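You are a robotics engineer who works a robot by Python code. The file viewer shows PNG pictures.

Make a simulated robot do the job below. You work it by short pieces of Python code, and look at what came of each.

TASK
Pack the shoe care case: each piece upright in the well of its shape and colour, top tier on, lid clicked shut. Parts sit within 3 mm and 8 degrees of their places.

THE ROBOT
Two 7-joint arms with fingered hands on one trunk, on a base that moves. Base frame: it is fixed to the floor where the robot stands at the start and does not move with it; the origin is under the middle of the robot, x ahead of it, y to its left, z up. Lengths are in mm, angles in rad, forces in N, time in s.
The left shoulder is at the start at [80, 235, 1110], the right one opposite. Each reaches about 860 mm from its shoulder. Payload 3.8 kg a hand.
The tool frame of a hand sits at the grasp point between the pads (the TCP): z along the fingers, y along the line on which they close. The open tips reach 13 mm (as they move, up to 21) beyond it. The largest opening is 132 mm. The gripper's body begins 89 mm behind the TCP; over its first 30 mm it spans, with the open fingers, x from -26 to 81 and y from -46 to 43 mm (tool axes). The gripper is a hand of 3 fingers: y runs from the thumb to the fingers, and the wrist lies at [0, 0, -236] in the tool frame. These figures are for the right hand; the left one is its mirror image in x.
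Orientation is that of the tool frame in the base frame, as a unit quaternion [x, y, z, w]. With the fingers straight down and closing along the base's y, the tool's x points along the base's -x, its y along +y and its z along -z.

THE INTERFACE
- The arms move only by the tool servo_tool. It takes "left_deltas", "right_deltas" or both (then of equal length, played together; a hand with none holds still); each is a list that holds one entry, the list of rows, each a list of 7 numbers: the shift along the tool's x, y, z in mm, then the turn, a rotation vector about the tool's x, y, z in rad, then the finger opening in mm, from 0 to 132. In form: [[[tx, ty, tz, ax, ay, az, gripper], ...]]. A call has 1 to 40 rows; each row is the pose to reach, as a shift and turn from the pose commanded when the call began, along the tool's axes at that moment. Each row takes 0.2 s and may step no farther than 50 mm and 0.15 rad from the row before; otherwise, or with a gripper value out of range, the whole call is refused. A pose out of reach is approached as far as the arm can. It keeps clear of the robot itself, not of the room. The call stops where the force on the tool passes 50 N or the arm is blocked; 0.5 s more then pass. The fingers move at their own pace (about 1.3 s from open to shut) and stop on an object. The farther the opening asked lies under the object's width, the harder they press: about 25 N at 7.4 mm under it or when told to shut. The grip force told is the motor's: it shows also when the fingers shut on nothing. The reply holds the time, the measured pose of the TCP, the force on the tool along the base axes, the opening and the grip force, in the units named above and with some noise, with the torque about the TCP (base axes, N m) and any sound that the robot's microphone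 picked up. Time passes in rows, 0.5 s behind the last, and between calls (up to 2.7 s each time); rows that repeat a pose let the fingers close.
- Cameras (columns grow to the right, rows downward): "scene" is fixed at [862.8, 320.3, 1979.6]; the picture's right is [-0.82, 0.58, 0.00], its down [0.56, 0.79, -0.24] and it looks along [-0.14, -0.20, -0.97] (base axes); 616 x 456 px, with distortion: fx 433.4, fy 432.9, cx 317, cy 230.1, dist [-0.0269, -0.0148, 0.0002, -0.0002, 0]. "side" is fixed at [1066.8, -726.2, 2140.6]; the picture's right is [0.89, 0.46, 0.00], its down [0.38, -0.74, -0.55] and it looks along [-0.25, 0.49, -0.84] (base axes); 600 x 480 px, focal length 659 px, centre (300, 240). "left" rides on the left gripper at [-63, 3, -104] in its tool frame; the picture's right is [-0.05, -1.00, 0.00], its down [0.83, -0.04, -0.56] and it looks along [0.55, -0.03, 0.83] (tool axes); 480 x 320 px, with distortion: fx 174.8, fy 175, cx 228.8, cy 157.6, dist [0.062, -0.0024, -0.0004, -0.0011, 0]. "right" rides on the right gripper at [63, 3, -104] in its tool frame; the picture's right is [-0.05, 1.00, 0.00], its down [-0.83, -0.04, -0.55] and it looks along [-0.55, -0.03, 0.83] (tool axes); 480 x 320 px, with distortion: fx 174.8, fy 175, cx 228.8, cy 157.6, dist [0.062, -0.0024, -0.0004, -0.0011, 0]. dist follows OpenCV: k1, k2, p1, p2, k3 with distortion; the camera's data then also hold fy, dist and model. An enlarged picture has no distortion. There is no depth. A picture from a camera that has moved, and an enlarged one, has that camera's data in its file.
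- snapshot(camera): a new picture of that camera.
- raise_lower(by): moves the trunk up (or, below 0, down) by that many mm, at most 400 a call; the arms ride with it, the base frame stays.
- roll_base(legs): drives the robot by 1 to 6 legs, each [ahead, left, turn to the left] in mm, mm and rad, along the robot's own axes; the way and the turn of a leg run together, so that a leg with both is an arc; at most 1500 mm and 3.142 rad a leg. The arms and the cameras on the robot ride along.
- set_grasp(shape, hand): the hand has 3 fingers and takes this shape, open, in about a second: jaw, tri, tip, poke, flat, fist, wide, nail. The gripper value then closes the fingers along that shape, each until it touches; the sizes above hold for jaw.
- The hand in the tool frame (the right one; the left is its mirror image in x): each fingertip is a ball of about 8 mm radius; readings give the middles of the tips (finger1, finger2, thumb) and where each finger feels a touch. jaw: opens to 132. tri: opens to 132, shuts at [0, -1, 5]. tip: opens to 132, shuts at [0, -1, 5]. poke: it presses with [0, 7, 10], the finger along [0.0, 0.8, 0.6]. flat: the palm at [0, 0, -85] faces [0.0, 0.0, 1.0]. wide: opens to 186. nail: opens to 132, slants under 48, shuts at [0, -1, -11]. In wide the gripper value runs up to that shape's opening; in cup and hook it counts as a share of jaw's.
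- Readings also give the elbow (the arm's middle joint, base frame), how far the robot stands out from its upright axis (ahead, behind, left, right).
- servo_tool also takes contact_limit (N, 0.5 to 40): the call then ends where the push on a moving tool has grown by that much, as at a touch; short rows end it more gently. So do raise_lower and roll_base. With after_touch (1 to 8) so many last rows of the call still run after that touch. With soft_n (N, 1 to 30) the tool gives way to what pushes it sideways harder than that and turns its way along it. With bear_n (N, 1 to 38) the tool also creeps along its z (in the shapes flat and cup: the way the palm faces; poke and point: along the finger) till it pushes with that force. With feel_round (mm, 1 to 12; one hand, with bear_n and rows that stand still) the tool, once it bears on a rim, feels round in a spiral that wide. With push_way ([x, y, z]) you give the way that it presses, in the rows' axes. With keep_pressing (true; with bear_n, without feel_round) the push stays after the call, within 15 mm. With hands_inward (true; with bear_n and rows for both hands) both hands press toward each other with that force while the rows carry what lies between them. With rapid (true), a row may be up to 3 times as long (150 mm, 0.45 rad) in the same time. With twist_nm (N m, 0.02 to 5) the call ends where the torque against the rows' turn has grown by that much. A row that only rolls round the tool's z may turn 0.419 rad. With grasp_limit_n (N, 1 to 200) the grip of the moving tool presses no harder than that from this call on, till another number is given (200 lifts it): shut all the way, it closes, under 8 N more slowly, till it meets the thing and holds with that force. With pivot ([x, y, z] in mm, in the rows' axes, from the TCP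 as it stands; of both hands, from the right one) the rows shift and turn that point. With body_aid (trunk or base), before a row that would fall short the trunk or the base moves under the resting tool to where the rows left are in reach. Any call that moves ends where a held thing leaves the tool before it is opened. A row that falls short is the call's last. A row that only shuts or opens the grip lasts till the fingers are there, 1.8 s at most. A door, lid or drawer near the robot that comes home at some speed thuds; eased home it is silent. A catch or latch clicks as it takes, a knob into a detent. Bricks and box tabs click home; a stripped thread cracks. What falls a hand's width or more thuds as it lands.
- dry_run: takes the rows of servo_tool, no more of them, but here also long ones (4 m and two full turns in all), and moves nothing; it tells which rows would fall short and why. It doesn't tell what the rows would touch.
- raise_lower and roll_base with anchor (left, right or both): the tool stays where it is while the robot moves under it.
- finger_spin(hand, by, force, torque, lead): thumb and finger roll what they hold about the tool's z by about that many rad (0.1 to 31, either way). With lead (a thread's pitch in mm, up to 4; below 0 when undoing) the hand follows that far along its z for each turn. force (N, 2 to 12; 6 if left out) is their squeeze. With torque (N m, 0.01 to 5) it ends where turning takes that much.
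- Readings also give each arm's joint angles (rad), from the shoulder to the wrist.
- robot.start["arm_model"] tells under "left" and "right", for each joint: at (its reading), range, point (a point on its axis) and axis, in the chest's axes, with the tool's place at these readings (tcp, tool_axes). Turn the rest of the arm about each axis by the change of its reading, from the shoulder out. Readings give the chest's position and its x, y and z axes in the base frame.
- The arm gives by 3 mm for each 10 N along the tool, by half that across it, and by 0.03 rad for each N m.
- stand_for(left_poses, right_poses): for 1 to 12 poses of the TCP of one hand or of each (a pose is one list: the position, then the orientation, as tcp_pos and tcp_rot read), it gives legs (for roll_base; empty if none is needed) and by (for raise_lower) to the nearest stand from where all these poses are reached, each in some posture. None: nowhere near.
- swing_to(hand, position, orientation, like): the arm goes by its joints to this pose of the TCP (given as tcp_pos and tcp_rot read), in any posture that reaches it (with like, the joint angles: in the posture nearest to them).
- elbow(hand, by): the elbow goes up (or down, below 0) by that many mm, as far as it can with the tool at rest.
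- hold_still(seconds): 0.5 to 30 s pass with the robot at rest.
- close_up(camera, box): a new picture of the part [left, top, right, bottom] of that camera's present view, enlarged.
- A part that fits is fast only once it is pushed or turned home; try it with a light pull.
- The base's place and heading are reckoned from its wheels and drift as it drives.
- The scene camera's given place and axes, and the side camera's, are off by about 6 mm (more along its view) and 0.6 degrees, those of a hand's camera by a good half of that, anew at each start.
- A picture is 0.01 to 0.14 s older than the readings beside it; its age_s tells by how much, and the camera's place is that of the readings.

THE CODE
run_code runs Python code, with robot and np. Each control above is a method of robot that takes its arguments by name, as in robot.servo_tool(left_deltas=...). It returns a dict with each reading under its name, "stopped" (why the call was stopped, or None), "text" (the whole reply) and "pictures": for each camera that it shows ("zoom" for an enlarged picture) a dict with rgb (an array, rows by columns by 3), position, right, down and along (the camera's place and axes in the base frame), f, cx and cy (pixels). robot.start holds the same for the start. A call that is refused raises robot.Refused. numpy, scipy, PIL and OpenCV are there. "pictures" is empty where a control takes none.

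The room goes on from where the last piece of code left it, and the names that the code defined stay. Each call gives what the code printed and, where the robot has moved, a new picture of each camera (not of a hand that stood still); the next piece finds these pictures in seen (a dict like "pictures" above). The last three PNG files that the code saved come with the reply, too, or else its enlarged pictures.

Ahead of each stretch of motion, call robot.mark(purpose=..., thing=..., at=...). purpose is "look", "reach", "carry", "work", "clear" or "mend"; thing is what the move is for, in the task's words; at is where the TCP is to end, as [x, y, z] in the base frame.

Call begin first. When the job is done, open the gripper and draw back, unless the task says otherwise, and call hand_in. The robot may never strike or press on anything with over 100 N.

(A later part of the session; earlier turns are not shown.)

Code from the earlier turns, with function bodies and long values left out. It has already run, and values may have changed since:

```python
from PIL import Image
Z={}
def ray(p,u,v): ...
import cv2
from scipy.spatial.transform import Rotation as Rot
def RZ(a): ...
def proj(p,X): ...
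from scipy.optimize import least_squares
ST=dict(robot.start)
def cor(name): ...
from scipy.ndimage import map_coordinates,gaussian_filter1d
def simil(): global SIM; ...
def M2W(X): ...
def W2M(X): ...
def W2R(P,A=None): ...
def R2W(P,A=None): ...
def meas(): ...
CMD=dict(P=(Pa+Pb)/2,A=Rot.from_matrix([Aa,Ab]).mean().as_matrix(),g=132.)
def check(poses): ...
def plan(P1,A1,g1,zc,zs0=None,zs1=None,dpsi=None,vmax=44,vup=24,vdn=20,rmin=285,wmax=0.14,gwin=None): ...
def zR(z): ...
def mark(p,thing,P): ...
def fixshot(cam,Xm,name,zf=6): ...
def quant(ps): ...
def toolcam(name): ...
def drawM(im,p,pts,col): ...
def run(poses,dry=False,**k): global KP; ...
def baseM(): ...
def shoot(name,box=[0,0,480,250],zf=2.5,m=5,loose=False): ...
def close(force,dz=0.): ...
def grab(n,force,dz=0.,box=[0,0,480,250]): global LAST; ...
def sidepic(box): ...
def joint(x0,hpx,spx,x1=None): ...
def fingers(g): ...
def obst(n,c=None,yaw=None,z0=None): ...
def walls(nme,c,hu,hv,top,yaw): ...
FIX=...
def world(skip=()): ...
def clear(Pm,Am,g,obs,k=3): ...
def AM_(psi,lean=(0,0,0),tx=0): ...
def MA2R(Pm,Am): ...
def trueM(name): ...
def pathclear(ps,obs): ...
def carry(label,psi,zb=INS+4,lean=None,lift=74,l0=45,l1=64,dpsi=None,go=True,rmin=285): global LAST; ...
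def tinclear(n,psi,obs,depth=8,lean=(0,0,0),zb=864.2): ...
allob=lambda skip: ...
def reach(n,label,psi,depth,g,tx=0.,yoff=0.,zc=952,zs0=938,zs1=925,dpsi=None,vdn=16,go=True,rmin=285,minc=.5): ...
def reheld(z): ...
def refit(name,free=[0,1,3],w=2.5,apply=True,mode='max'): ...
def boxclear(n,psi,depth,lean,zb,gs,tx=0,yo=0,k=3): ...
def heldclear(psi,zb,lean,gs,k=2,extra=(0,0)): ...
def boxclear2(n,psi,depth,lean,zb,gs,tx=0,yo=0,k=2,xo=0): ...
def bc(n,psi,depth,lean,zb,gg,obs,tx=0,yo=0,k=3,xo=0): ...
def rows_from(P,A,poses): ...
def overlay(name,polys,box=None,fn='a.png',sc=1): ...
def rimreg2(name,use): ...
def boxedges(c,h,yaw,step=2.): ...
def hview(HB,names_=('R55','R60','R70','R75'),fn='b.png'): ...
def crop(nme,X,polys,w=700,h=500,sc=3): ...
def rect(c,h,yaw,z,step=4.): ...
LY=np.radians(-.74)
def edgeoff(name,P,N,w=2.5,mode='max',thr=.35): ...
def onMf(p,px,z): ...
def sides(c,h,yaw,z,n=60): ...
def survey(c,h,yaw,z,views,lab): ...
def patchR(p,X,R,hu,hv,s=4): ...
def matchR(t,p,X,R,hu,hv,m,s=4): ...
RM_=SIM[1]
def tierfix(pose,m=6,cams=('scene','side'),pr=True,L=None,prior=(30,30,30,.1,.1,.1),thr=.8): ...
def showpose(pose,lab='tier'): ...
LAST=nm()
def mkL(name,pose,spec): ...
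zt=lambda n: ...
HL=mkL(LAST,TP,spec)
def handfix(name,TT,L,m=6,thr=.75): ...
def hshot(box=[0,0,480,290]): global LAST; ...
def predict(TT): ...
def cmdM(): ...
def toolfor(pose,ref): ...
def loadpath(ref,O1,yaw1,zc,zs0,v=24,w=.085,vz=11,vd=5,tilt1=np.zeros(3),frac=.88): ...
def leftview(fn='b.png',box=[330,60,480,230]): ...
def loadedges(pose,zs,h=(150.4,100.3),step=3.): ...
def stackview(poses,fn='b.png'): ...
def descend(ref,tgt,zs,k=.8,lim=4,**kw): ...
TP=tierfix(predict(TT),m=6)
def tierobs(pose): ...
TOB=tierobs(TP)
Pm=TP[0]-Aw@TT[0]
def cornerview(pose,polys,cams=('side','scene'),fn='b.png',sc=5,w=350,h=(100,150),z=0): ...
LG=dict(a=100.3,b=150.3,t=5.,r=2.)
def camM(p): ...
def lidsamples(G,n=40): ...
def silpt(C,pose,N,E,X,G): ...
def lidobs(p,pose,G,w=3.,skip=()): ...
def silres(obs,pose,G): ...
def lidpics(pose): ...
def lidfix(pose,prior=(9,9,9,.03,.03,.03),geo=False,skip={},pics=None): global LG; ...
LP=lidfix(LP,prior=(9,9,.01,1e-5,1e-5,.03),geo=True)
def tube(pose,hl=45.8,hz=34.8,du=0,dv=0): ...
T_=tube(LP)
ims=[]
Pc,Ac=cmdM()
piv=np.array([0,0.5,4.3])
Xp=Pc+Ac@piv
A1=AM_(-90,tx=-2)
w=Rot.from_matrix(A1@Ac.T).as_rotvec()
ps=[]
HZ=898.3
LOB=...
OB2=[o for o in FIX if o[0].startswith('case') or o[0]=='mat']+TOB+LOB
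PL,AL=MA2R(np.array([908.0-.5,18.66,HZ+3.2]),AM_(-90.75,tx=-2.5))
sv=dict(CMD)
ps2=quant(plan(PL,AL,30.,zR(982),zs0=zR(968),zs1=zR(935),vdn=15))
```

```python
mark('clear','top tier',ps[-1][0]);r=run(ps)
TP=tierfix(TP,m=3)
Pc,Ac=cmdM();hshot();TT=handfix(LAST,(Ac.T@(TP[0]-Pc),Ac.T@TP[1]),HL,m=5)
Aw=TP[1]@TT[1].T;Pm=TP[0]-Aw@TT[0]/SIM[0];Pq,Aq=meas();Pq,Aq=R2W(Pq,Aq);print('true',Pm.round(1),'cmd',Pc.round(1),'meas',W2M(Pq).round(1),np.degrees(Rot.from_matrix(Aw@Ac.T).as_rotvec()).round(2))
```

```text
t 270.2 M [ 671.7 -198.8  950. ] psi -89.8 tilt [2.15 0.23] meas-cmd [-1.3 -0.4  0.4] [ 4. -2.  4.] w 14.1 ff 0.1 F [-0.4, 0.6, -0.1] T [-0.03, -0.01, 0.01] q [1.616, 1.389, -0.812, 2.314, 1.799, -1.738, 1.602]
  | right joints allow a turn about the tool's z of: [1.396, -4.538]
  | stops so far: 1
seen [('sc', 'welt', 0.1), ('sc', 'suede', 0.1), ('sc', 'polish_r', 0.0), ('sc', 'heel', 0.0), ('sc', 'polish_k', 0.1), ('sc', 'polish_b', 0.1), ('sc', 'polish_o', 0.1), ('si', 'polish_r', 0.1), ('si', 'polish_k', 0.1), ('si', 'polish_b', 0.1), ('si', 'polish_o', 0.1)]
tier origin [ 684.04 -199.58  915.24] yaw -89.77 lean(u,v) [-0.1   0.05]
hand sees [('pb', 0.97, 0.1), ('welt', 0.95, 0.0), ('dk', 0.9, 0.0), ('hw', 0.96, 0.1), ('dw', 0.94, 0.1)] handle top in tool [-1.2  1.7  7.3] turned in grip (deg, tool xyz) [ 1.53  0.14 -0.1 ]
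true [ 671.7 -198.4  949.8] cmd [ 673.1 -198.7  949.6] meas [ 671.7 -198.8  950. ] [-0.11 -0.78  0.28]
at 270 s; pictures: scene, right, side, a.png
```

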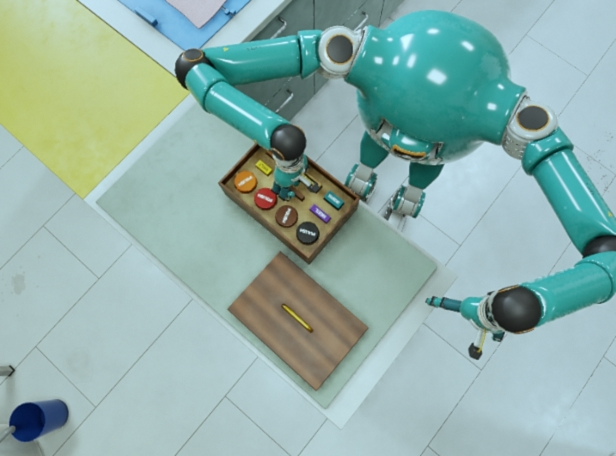

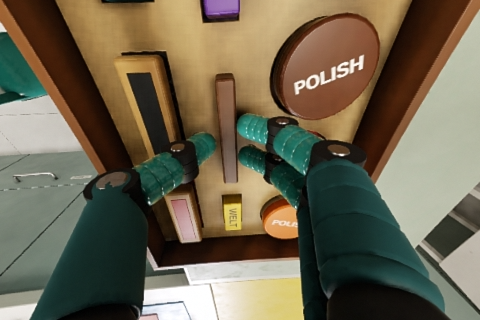

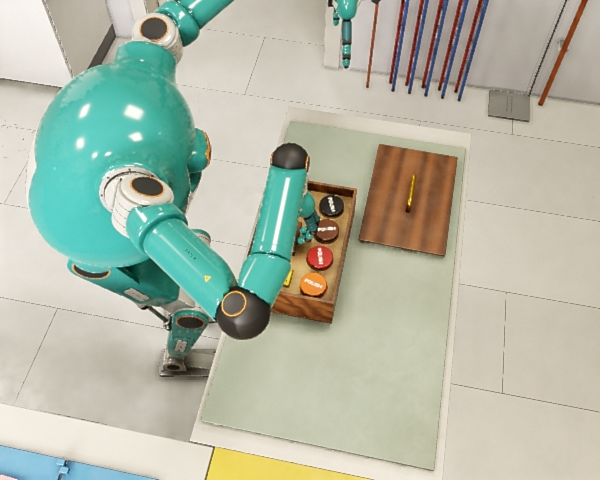

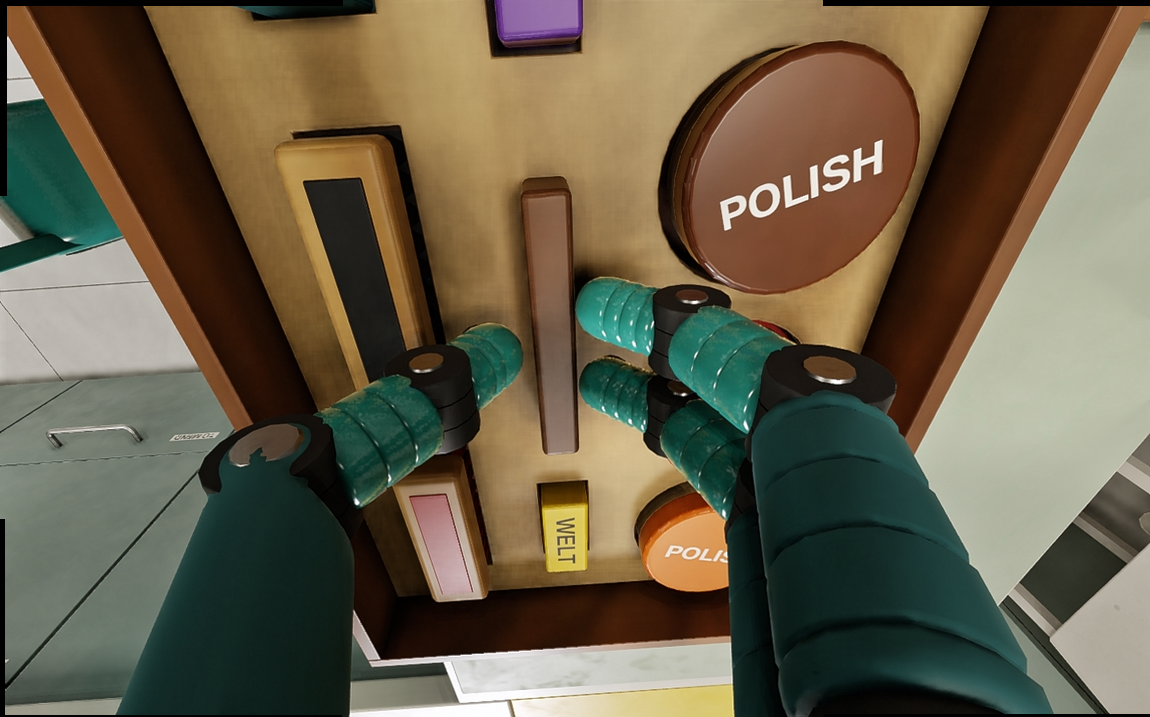

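```python
CMD['P']=CMD['P']+.5*(W2R(M2W((Pm+W2M(Pq))/2))-CMD['P'])
ps2=quant(plan(PL,AL,28.,zR(982),zs0=zR(968),zs1=zR(935),vdn=15));t=run(ps2,dry=True);print(len(ps2),t,pathclear(ps2,OB2))
if t=='every row is in reach':
    mark('reach','lid',PL);r=run(ps2);hshot([0,0,480,320])
    TP=tierfix(TP,m=3)
    fixshot('side',[684,-199,935],'f_side',3.6);fixshot('scene',[684,-199,935],'f_scene',3.6)
    a,b=[np.array(Z[k]['rgb']).astype(np.uint8) for k in('f_side','f_scene')];h=min(a.shape[0],b.shape[0]);Image.fromarray(np.hstack([a[:h],b[:h]])).save('b.png')
```

```text
15 every row is in reach [(3.2, 'handle', 'f2', 0), (8.3, 'bar', 'f2', 13), (17.0, 'tier left', 'thnail', 6)]
t 273.5 M [908.8  18.3 902. ] psi -90.8 tilt [2.7  0.06] meas-cmd [ 1.3 -0.1  0.5] [ 2. -3. -0.] w 25.8 ff 0.0 F [-0.6, -0.7, 0.2] T [-0.02, -0.04, 0.0] q [1.96, 0.503, -1.206, 0.775, 1.489, -1.628, 0.972]
  | right joints allow a turn about the tool's z of: [1.92, -3.84]
  | stops so far: 1
seen [('sc', 'suede', 0.1), ('sc', 'heel', 0.0), ('sc', 'polish_k', 0.1), ('sc', 'polish_o', 0.2), ('si', 'welt', 0.1), ('si', 'polish_r', 0.1), ('si', 'polish_b', 0.1), ('si', 'polish_o', 0.1)]
tier origin [ 683.98 -199.56  915.35] yaw -89.8 lean(u,v) [0.01 0.04]
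at 274 s; pictures: scene, right, side, a.png, b.png
```

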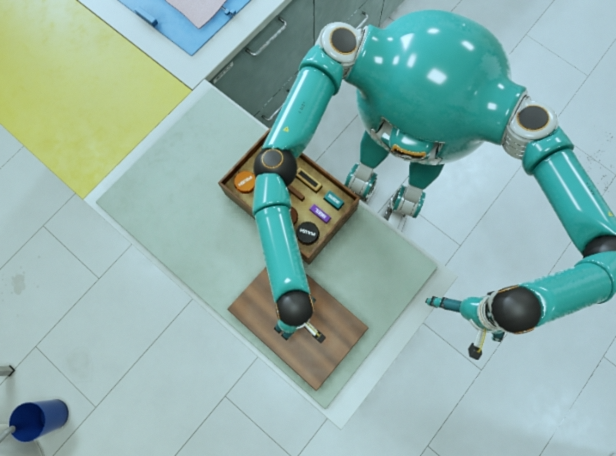

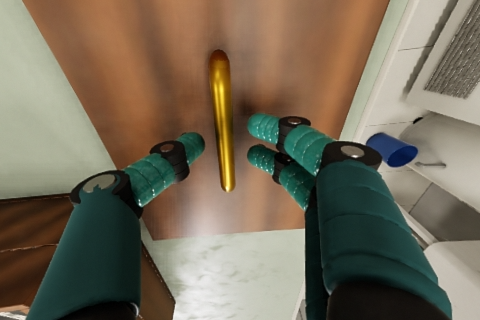

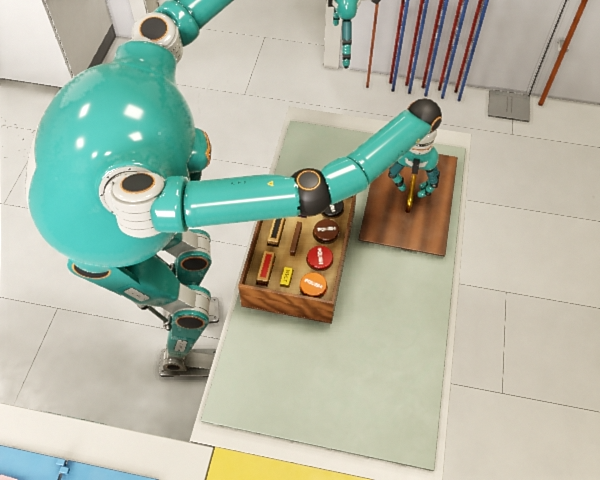

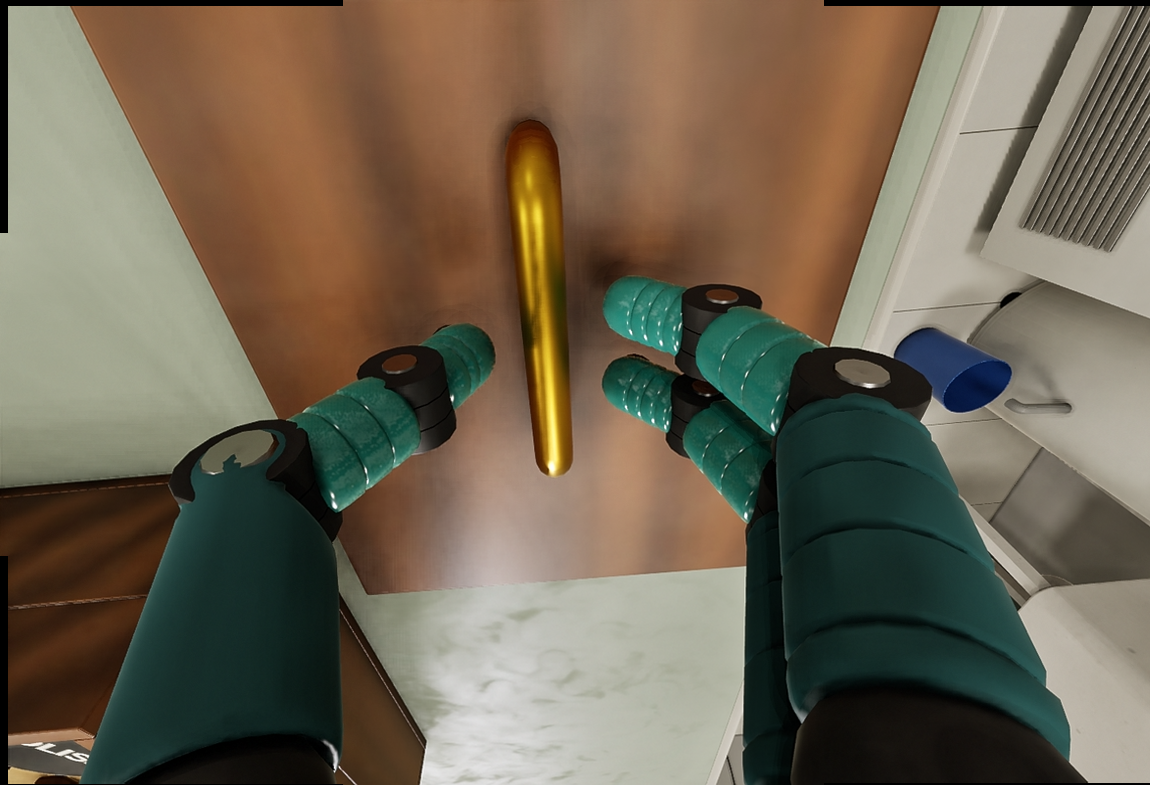

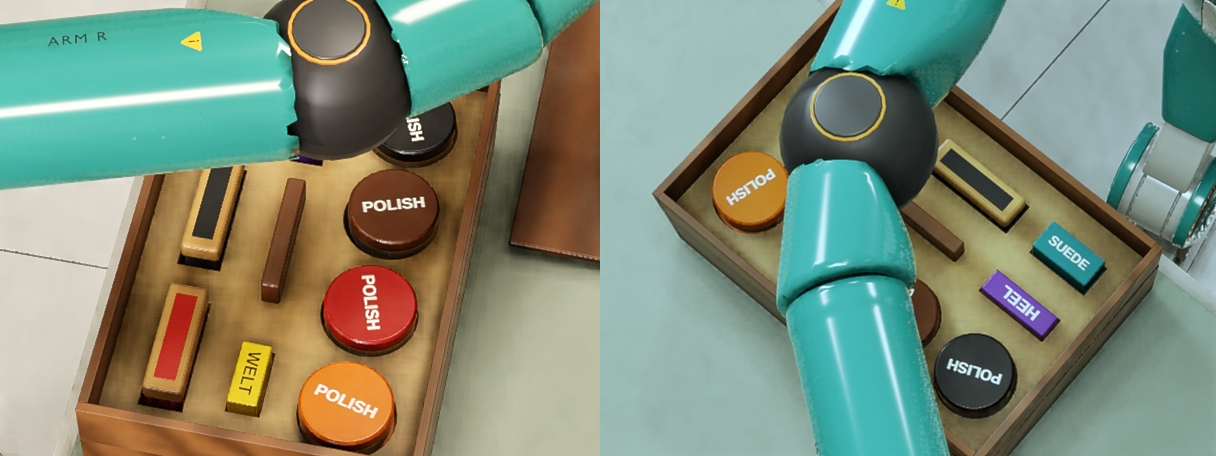

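```python
def lidhand(name,LT,prior=(5,5,5,.05,.05,.05),ws=(5,1.5),skip=(),pivz=34.9):
    p=toolcam(name);p['position']=p['position']/SIM[0];O,R=LT;x=np.zeros(6);sg=np.array(prior);Hc=O+R@[0,0,pivz]
    ap=lambda x:(Hc+x[:3]+Rot.from_rotvec(x[3:]).as_matrix()@(O-Hc),Rot.from_rotvec(x[3:]).as_matrix()@R)
    for w in ws:
        ob=lidobs(p,ap(x),LG,w,skip)
        r=least_squares(lambda x:np.r_[silres(ob,ap(x),LG)/.4,x/sg],x,loss='cauchy',f_scale=.6,x_scale=sg);x=r.x
    q=ap(x);e=silres(ob,q,LG);lab=[o[1] for o in ob]
    print([(k,len(v),round(float(np.median(v)),2),round(float(np.median(abs(v-np.median(v)))),2)) for k in sorted(set(lab)) for v in[e[[l==k for l in lab]]]])
    print('tube axis in tool',(q[0]+q[1]@[0,0,34.9]).round(1),'normal in tool (deg)',np.degrees(q[1][:2,2]).round(2))
    return q
def measM():
    Pq,Aq=R2W(*meas());return W2M(Pq),RM_.T@Aq
Pq,Aq=measM();LT=(Aq.T@(LP[0]-Pq),Aq.T@LP[1]);print('by joints',(LT[0]+LT[1]@[0,0,34.9]).round(1),np.degrees(LT[1][:2,2]).round(2))
LT=lidhand(LAST,LT,prior=(2,2,2,.004,.004,.006))
p=toolcam(LAST);im=np.array(p['rgb']).copy()
for X in LT[0]+(tube((np.zeros(3),np.eye(3)),hz=34.9))@LT[1].T:
    x,y=proj(p,X*SIM[0]);cv2.circle(im,(int(x*16),int(y*16)),14,(0,0,255),-1,cv2.LINE_AA,4)
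Image.fromarray(cv2.resize(im[90:520,380:730],None,fx=2,fy=2,interpolation=cv2.INTER_CUBIC)).save('a.png')
```

```text
by joints [ 0.4 -0.9  3.6] [0.1 2.7]
[('far', 12, 0.0, 0.01), ('near', 21, 0.01, 0.02), ('right', 25, 0.0, 0.04)]
tube axis in tool [ 0.5 -0.5  3.7] normal in tool (deg) [-0.09  2.67]
at 274 s; pictures: a.png
```

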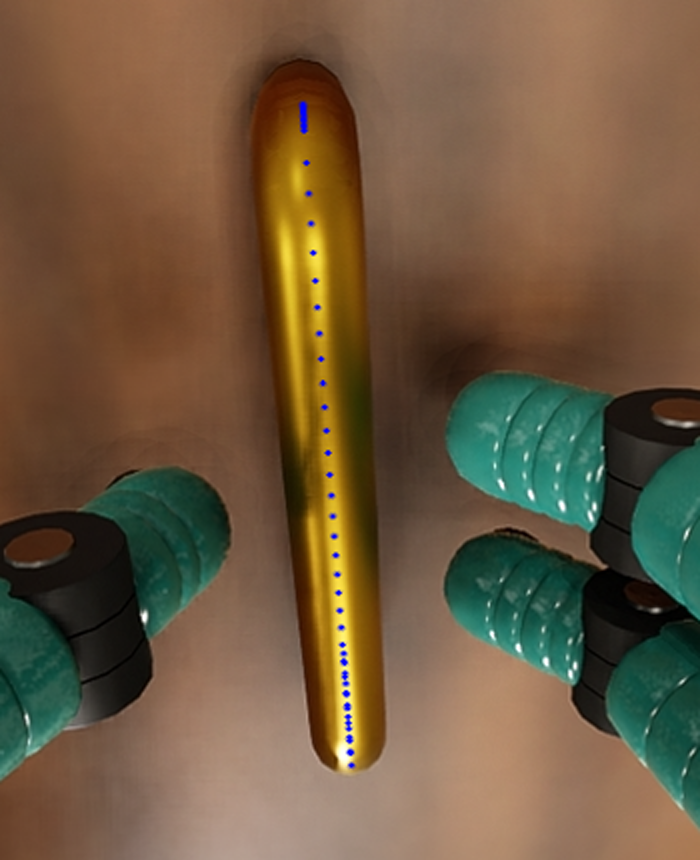

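```python
r=close(7.5,dz=-.8);hshot([0,0,480,320]);LT=lidhand(LAST,LT,prior=(2,2,2,.004,.004,.006));LP1=lidfix(LP,prior=(5,5,.3,.002,.002,.02))
```

```text
t 274.9 M [908.7  17.9 901.6] psi -90.8 tilt [2.7  0.06] meas-cmd [ 1.3 -0.5  0.9] [ 2. -3. -0.] w 6.3 ff 7.4 F [-1.0, 0.6, -0.7] T [-0.04, 0.03, 0.03] q [1.96, 0.503, -1.206, 0.775, 1.489, -1.628, 0.97]
  | right_touch: [[11.2, 4.9, 4.6], [-12.8, 5.0, 5.5], [0.0, -7.2, 4.5]]
  | right joints allow a turn about the tool's z of: [1.92, -3.84]
  | stops so far: 1
[[11.7, 12.4, 4.4], [-11.9, 12.6, 5.2], [-0.5, -12.6, 4.1]]
[('far', 12, 0.0, 0.01), ('near', 16, 0.01, 0.01), ('right', 22, -0.01, 0.03)]
tube axis in tool [ 0.8 -0.4  3.2] normal in tool (deg) [-0.13  2.63]
[('sc', 'far', 44, -0.07, 0.04), ('sc', 'left', 55, -0.05, 0.08), ('sc', 'near', 32, 0.03, 0.05), ('sc', 'right', 46, -0.0, 0.06), ('si', 'far', 46, 0.0, 0.03), ('si', 'left', 9, -0.04, 0.03), ('si', 'near', 22, -0.1, 0.03), ('si', 'right', 16, -0.09, 0.06)]
lid origin [908.03  18.74 863.53] yaw -0.77 lean(u,v) [-0.    0.09]
at 275 s; pictures: scene, right, side, a.png
```

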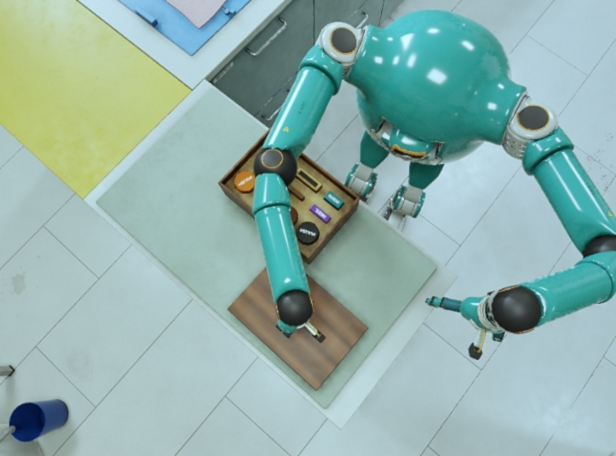

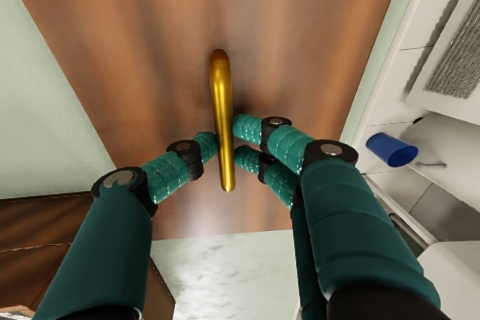

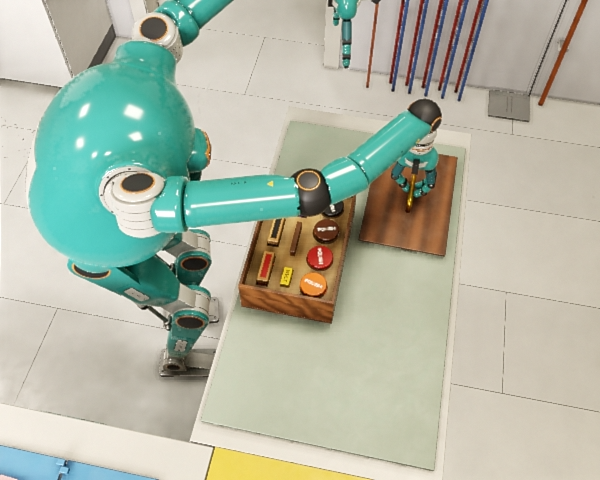

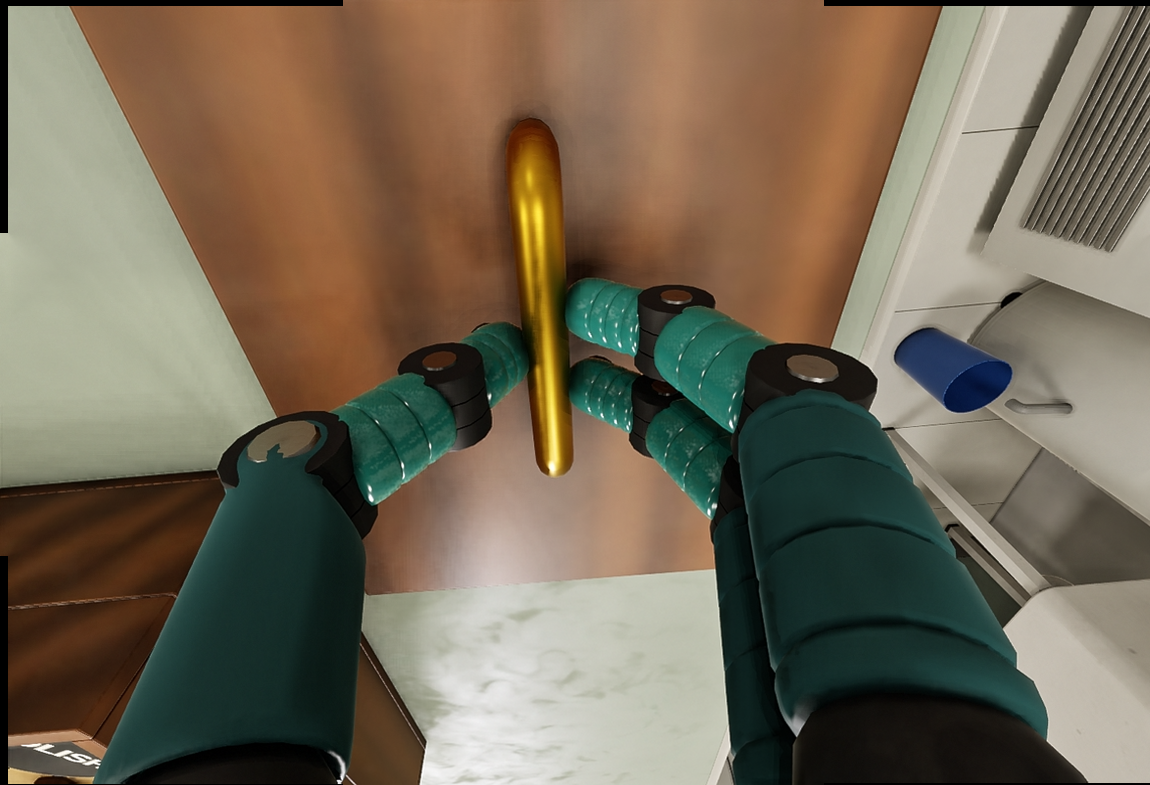

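```python
LTGT=(np.r_[TP[0][:2],951.4],RZ(np.arctan2(TP[1][1,0],TP[1][0,0])+np.pi/2));showpose(LTGT,'target')
mark('carry','lid',toolfor(LTGT,LP)[0])
ps=[(CMD['P']+[0,0,z],CMD['A'],0.) for z in(0,.5,2.5,6,11,16.5,21,23,23,23)]
r=run(ps,grasp_limit_n=200);print(ST['right_fingertips'])
hshot([0,0,480,320]);LT=lidhand(LAST,LT,prior=(1,1,1,.15,.15,.02),ws=(14,5,1.5))
def lidpred():
    Pq,Aq=measM();return Pq+Aq@LT[0],Aq@LT[1]
showpose(lidpred(),'by hand');LP1=lidfix(lidpred(),prior=(3,3,2,.01,.01,.02))
```

```text
target origin [ 683.98 -199.56  951.4 ] yaw 0.2 lean(u,v) [0. 0.]
t 277.0 M [908.6  18.8 924.5] psi -90.8 tilt [2.7  0.06] meas-cmd [1.  0.4 0.8] [ 2. -3. -0.] w 5.9 ff 25.1 F [-0.7, 0.4, -4.5] T [-0.04, -0.02, -0.01] q [1.993, 0.506, -1.189, 0.761, 1.492, -1.667, 0.963]
  | right_mean force: [0.32, -0.07, -3.75]
  | right_touch: [[11.1, 5.8, 4.9], [-11.8, 5.8, 5.3], [0.1, -5.4, 4.6]]
  | right joints allow a turn about the tool's z of: [1.92, -3.84]
  | stops so far: 1
[[12.4, 11.4, 4.5], [-11.5, 10.7, 4.0], [-0.2, -12.4, 4.2]]
[('far', 12, 0.01, 0.01), ('near', 16, -0.0, 0.0), ('right', 21, -0.0, 0.03)]
tube axis in tool [0.8 0.  3.2] normal in tool (deg) [0.04 2.91]
by hand origin [908.69  19.62 886.49] yaw -0.85 lean(u,v) [ 0.21 -0.06]
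[('sc', 'far', 43, -0.01, 0.06), ('sc', 'left', 54, -0.1, 0.05), ('sc', 'near', 32, 0.01, 0.06), ('sc', 'right', 44, -0.06, 0.06), ('si', 'far', 46, -0.03, 0.05), ('si', 'left', 9, 0.04, 0.02), ('si', 'near', 23, -0.14, 0.03), ('si', 'right', 56, -0.04, 0.06)]
lid origin [908.49  18.17 887.13] yaw -0.94 lean(u,v) [0.32 0.3 ]
at 277 s; pictures: scene, right, side, a.png
```

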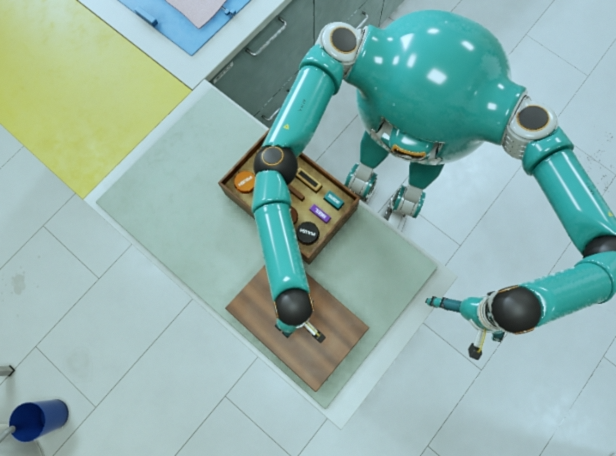

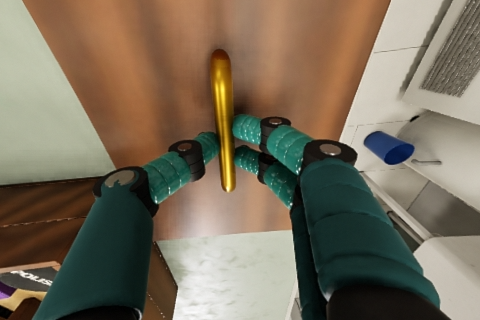

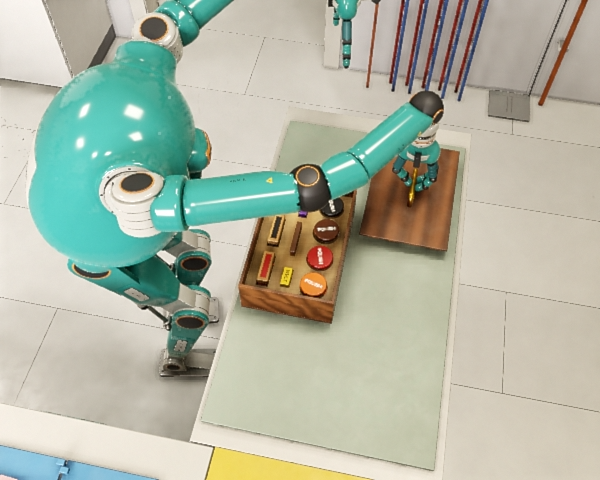

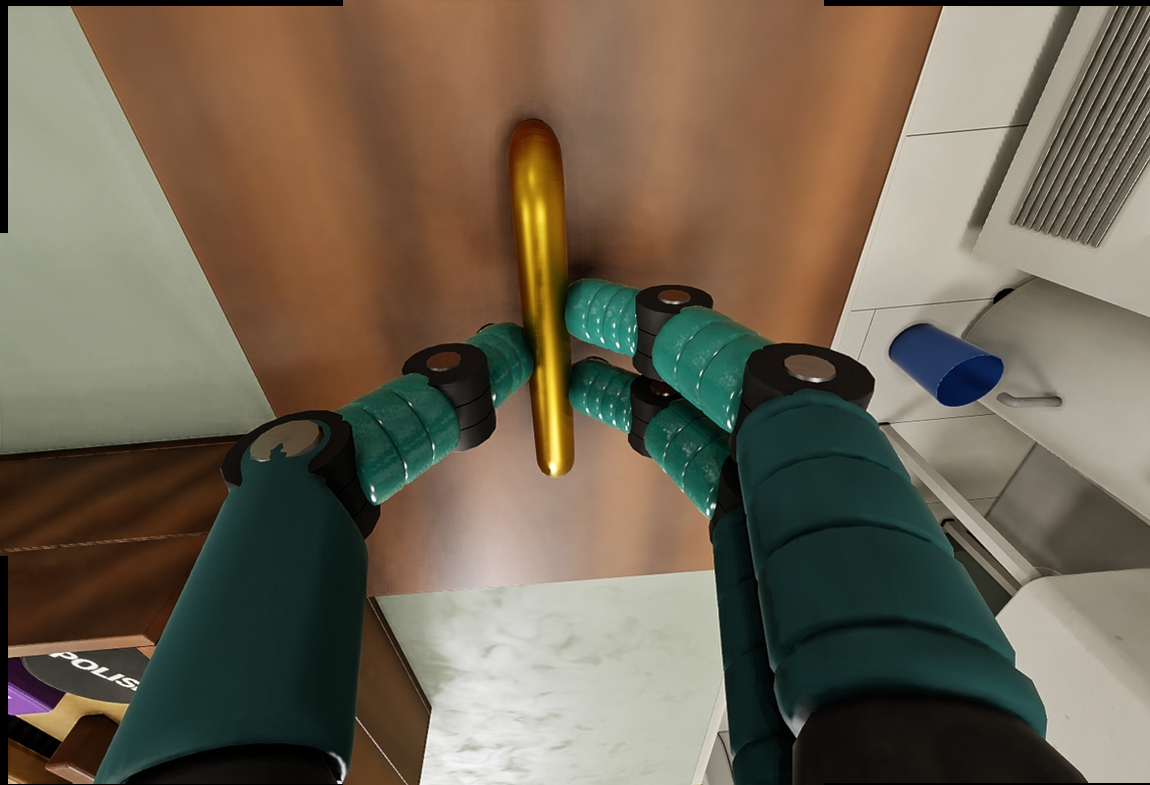

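```python
yaw1=np.arctan2(LTGT[1][1,0],LTGT[1][0,0])
lp=loadpath(LP1,np.r_[LTGT[0][:2],964.3],yaw1,978,966,v=30,vz=17,vd=5)
cs=np.array([[i*100,j*150,-5.7] for i in(1,-1) for j in(1,-1)])
print([(int((o+cs@R.T)[:,2].min()),int((o+cs@R.T)[:,0].min())) for o,R in lp])
ps=[(*toolfor(q,LP1),0.) for q in lp];ps.append(ps[-1]);t=run(ps,dry=True);print(len(ps),t,check(ps))
if t=='every row is in reach' and check(ps)<1:
    mark('carry','lid',toolfor(LTGT,LP1)[0]);r=run(ps)
    hshot([0,0,480,320]);LT=lidhand(LAST,LT,prior=(.7,.7,.7,.1,.1,.02),ws=(6,1.5))
    showpose(lidpred(),'by hand');LP1=lidfix(lidpred(),prior=(2,2,1.5,.006,.006,.01))
    TE=loadedges(TP,(36.1,),step=3.)
    cornerview(LP1,[(loadedges(LP1,(6,),h=(100.2,150.3),step=2.),(0,255,255)),(TE,(255,0,255))],z=-3,sc=4)
```

```text
[(884, 806), (896, 806), (913, 806), (929, 806), (946, 806), (962, 806), (970, 802), (972, 794), (972, 781), (972, 763), (972, 743), (972, 722), (972, 702), (972, 681), (972, 661), (972, 640), (972, 619), (972, 602), (971, 591), (968, 584), (963, 583), (959, 583), (958, 583)]
24 every row is in reach 0.5850659036361605
t 281.9 M [ 685.1 -199.8 1000.1] psi -89.9 tilt [2.95 0.13] meas-cmd [ 2.4  0.  -0.9] [-2. -3. -6.] w 6.0 ff 25.0 F [-0.1, 0.5, -3.6] T [-0.02, -0.03, 0.03] q [1.888, 1.45, -0.991, 2.229, 1.92, -1.721, 1.536]
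  | right_touch: [[12.1, 5.8, 5.2], [-12.0, 6.2, 5.9], [0.3, -5.2, 5.4]]
  | right joints allow a turn about the tool's z of: [1.396, -4.538]
  | stops so far: 1
[('far', 13, -0.0, 0.0), ('near', 13, -0.01, 0.01), ('right', 14, 0.01, 0.02)]
tube axis in tool [0.8 0.1 3.6] normal in tool (deg) [0.09 3.01]
by hand origin [ 685.36 -199.    961.52] yaw -0.12 lean(u,v) [ 0.05 -0.04]
[('sc', 'far', 12, 1.47, 0.46), ('sc', 'left', 29, -0.03, 0.08), ('sc', 'near', 28, 0.0, 0.04), ('sc', 'right', 49, 0.03, 0.06), ('si', 'far', 6, 0.09, 0.33), ('si', 'left', 30, 0.01, 0.03)]
lid origin [ 684.36 -197.54  962.35] yaw -0.03 lean(u,v) [ 0.07 -0.04]
at 282 s; pictures: scene, right, side, a.png, b.png
```

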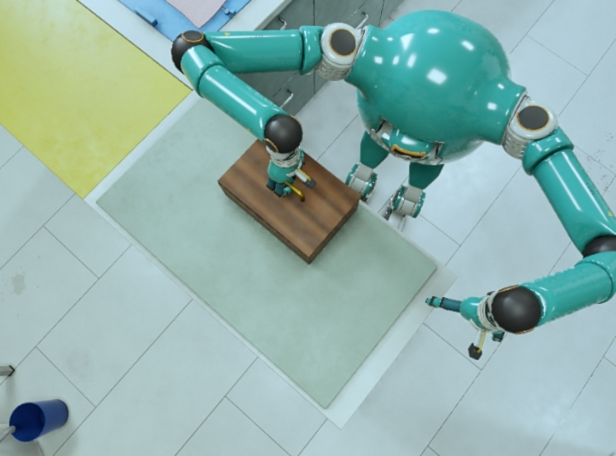

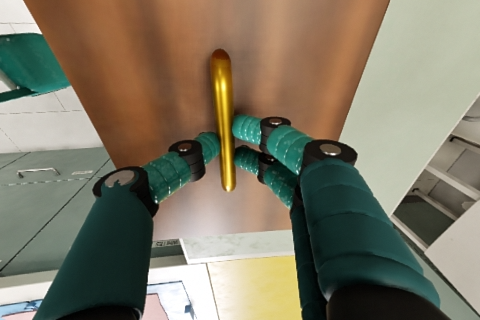

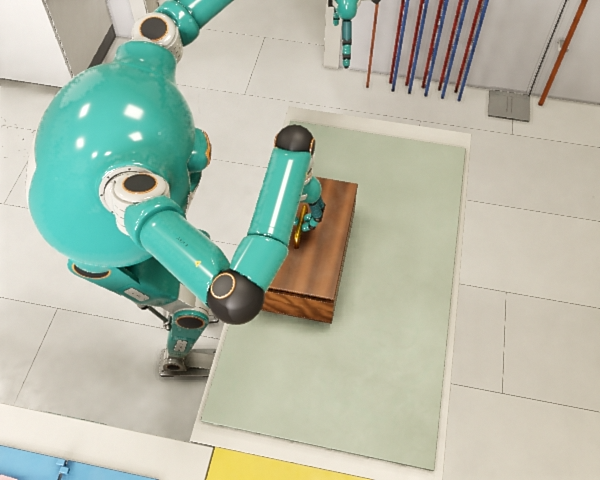

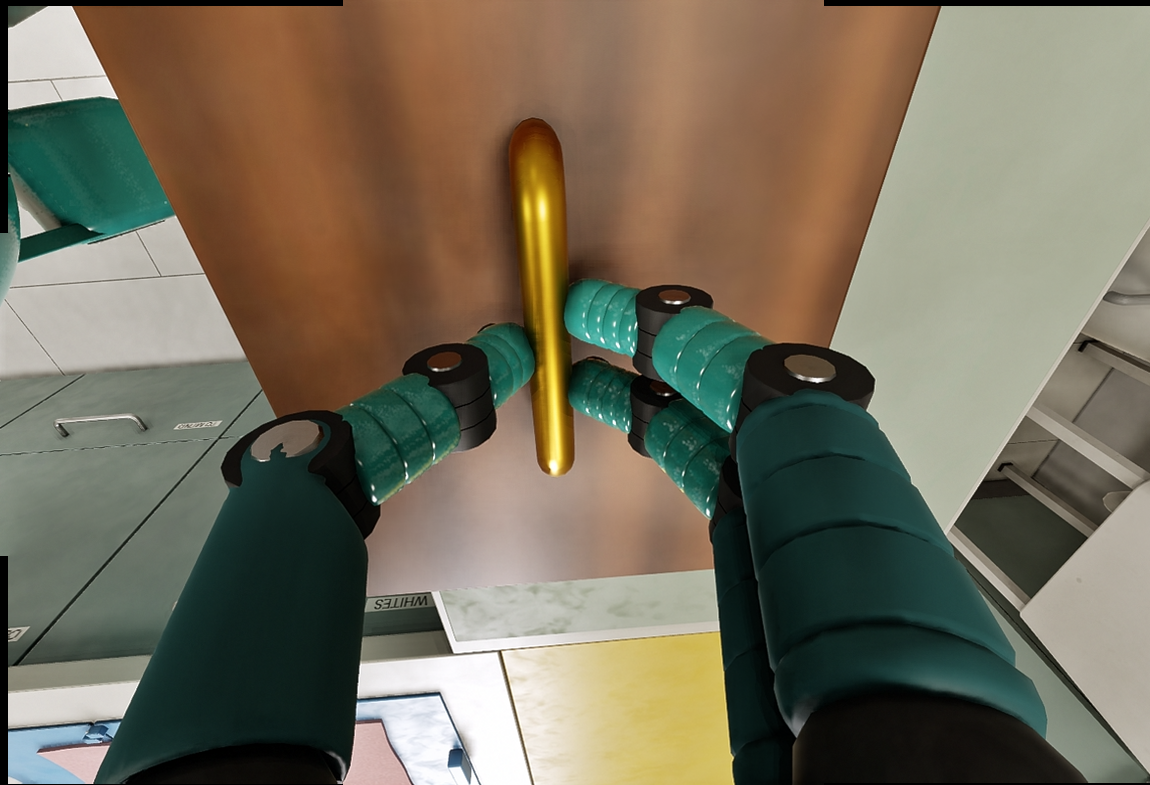

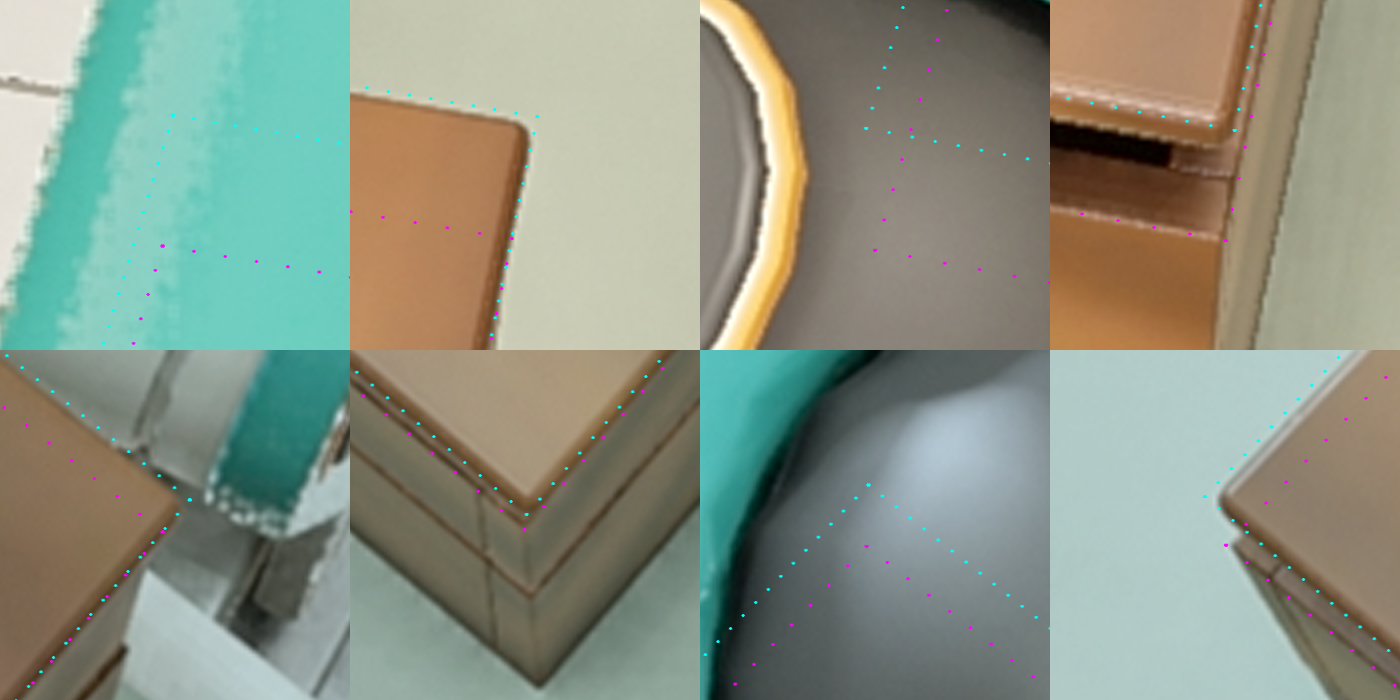

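```python
ref=(np.r_[684.5,-197.75,962.2],LP1[1])
r=descend(ref,LTGT,[961.3,959.8,958,956.3,954.6,953,951.5,950.2,949.2],k=.9,lim=5)
hshot([0,0,480,320]);LT=lidhand(LAST,LT,prior=(.7,.7,.7,.1,.1,.02),ws=(6,1.5))
showpose(lidpred(),'by hand');LP1=lidfix(lidpred(),prior=(2,2,1.5,.006,.006,.01),skip={'scene':('far',)})
cornerview(LP1,[(loadedges(LP1,(6,),h=(100.2,150.3),step=2.),(0,255,255)),(TE,(255,0,255))],z=-3,sc=4);leftview('c.png',[390,130,480,240]);
```

```text
t 284.4 M [ 684.6 -201.6  991.4] psi -89.4 tilt [2.79 0.16] meas-cmd [ 2.4 -0.2  2.5] [-3.  1.  1.] w 6.3 ff 24.8 F [0.6, 0.8, -1.1] T [0.04, 0.0, 0.02] q [1.862, 1.461, -0.995, 2.248, 1.901, -1.702, 1.524]
STOPPED stopped in row 9 (right hand): the force on the tool changed by as much as was asked; the commanded pose now lies on the row's line, as far along as the tool got
  | right_touch: [[12.1, 6.4, 5.0], [-11.7, 6.2, 5.3], [1.0, -6.2, 5.5]]
  | right joints allow a turn about the tool's z of: [1.396, -4.538]
  | stops so far: 1
  | stopped in row 9 (right hand): the force on the tool changed by as much as was asked; the commanded pose now lies on the row's line, as far along as the tool got
[('far', 13, 0.0, 0.02), ('near', 12, 0.01, 0.01), ('right', 16, -0.01, 0.09)]
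tube axis in tool [ 0.9 -0.6  3.5] normal in tool (deg) [-0.04  2.48]
by hand origin [ 684.31 -200.67  953.02] yaw 0.17 lean(u,v) [-0.31 -0.18]
[('sc', 'left', 37, 0.02, 0.02), ('sc', 'near', 30, 0.01, 0.07), ('sc', 'right', 49, 0.05, 0.1), ('si', 'far', 3, 1.52, 0.41), ('si', 'left', 29, -0.01, 0.04)]
lid origin [ 683.44 -199.2   953.12] yaw 0.27 lean(u,v) [-0.07  0.58]
at 284 s; pictures: scene, right, side, a.png, b.png, c.png
```

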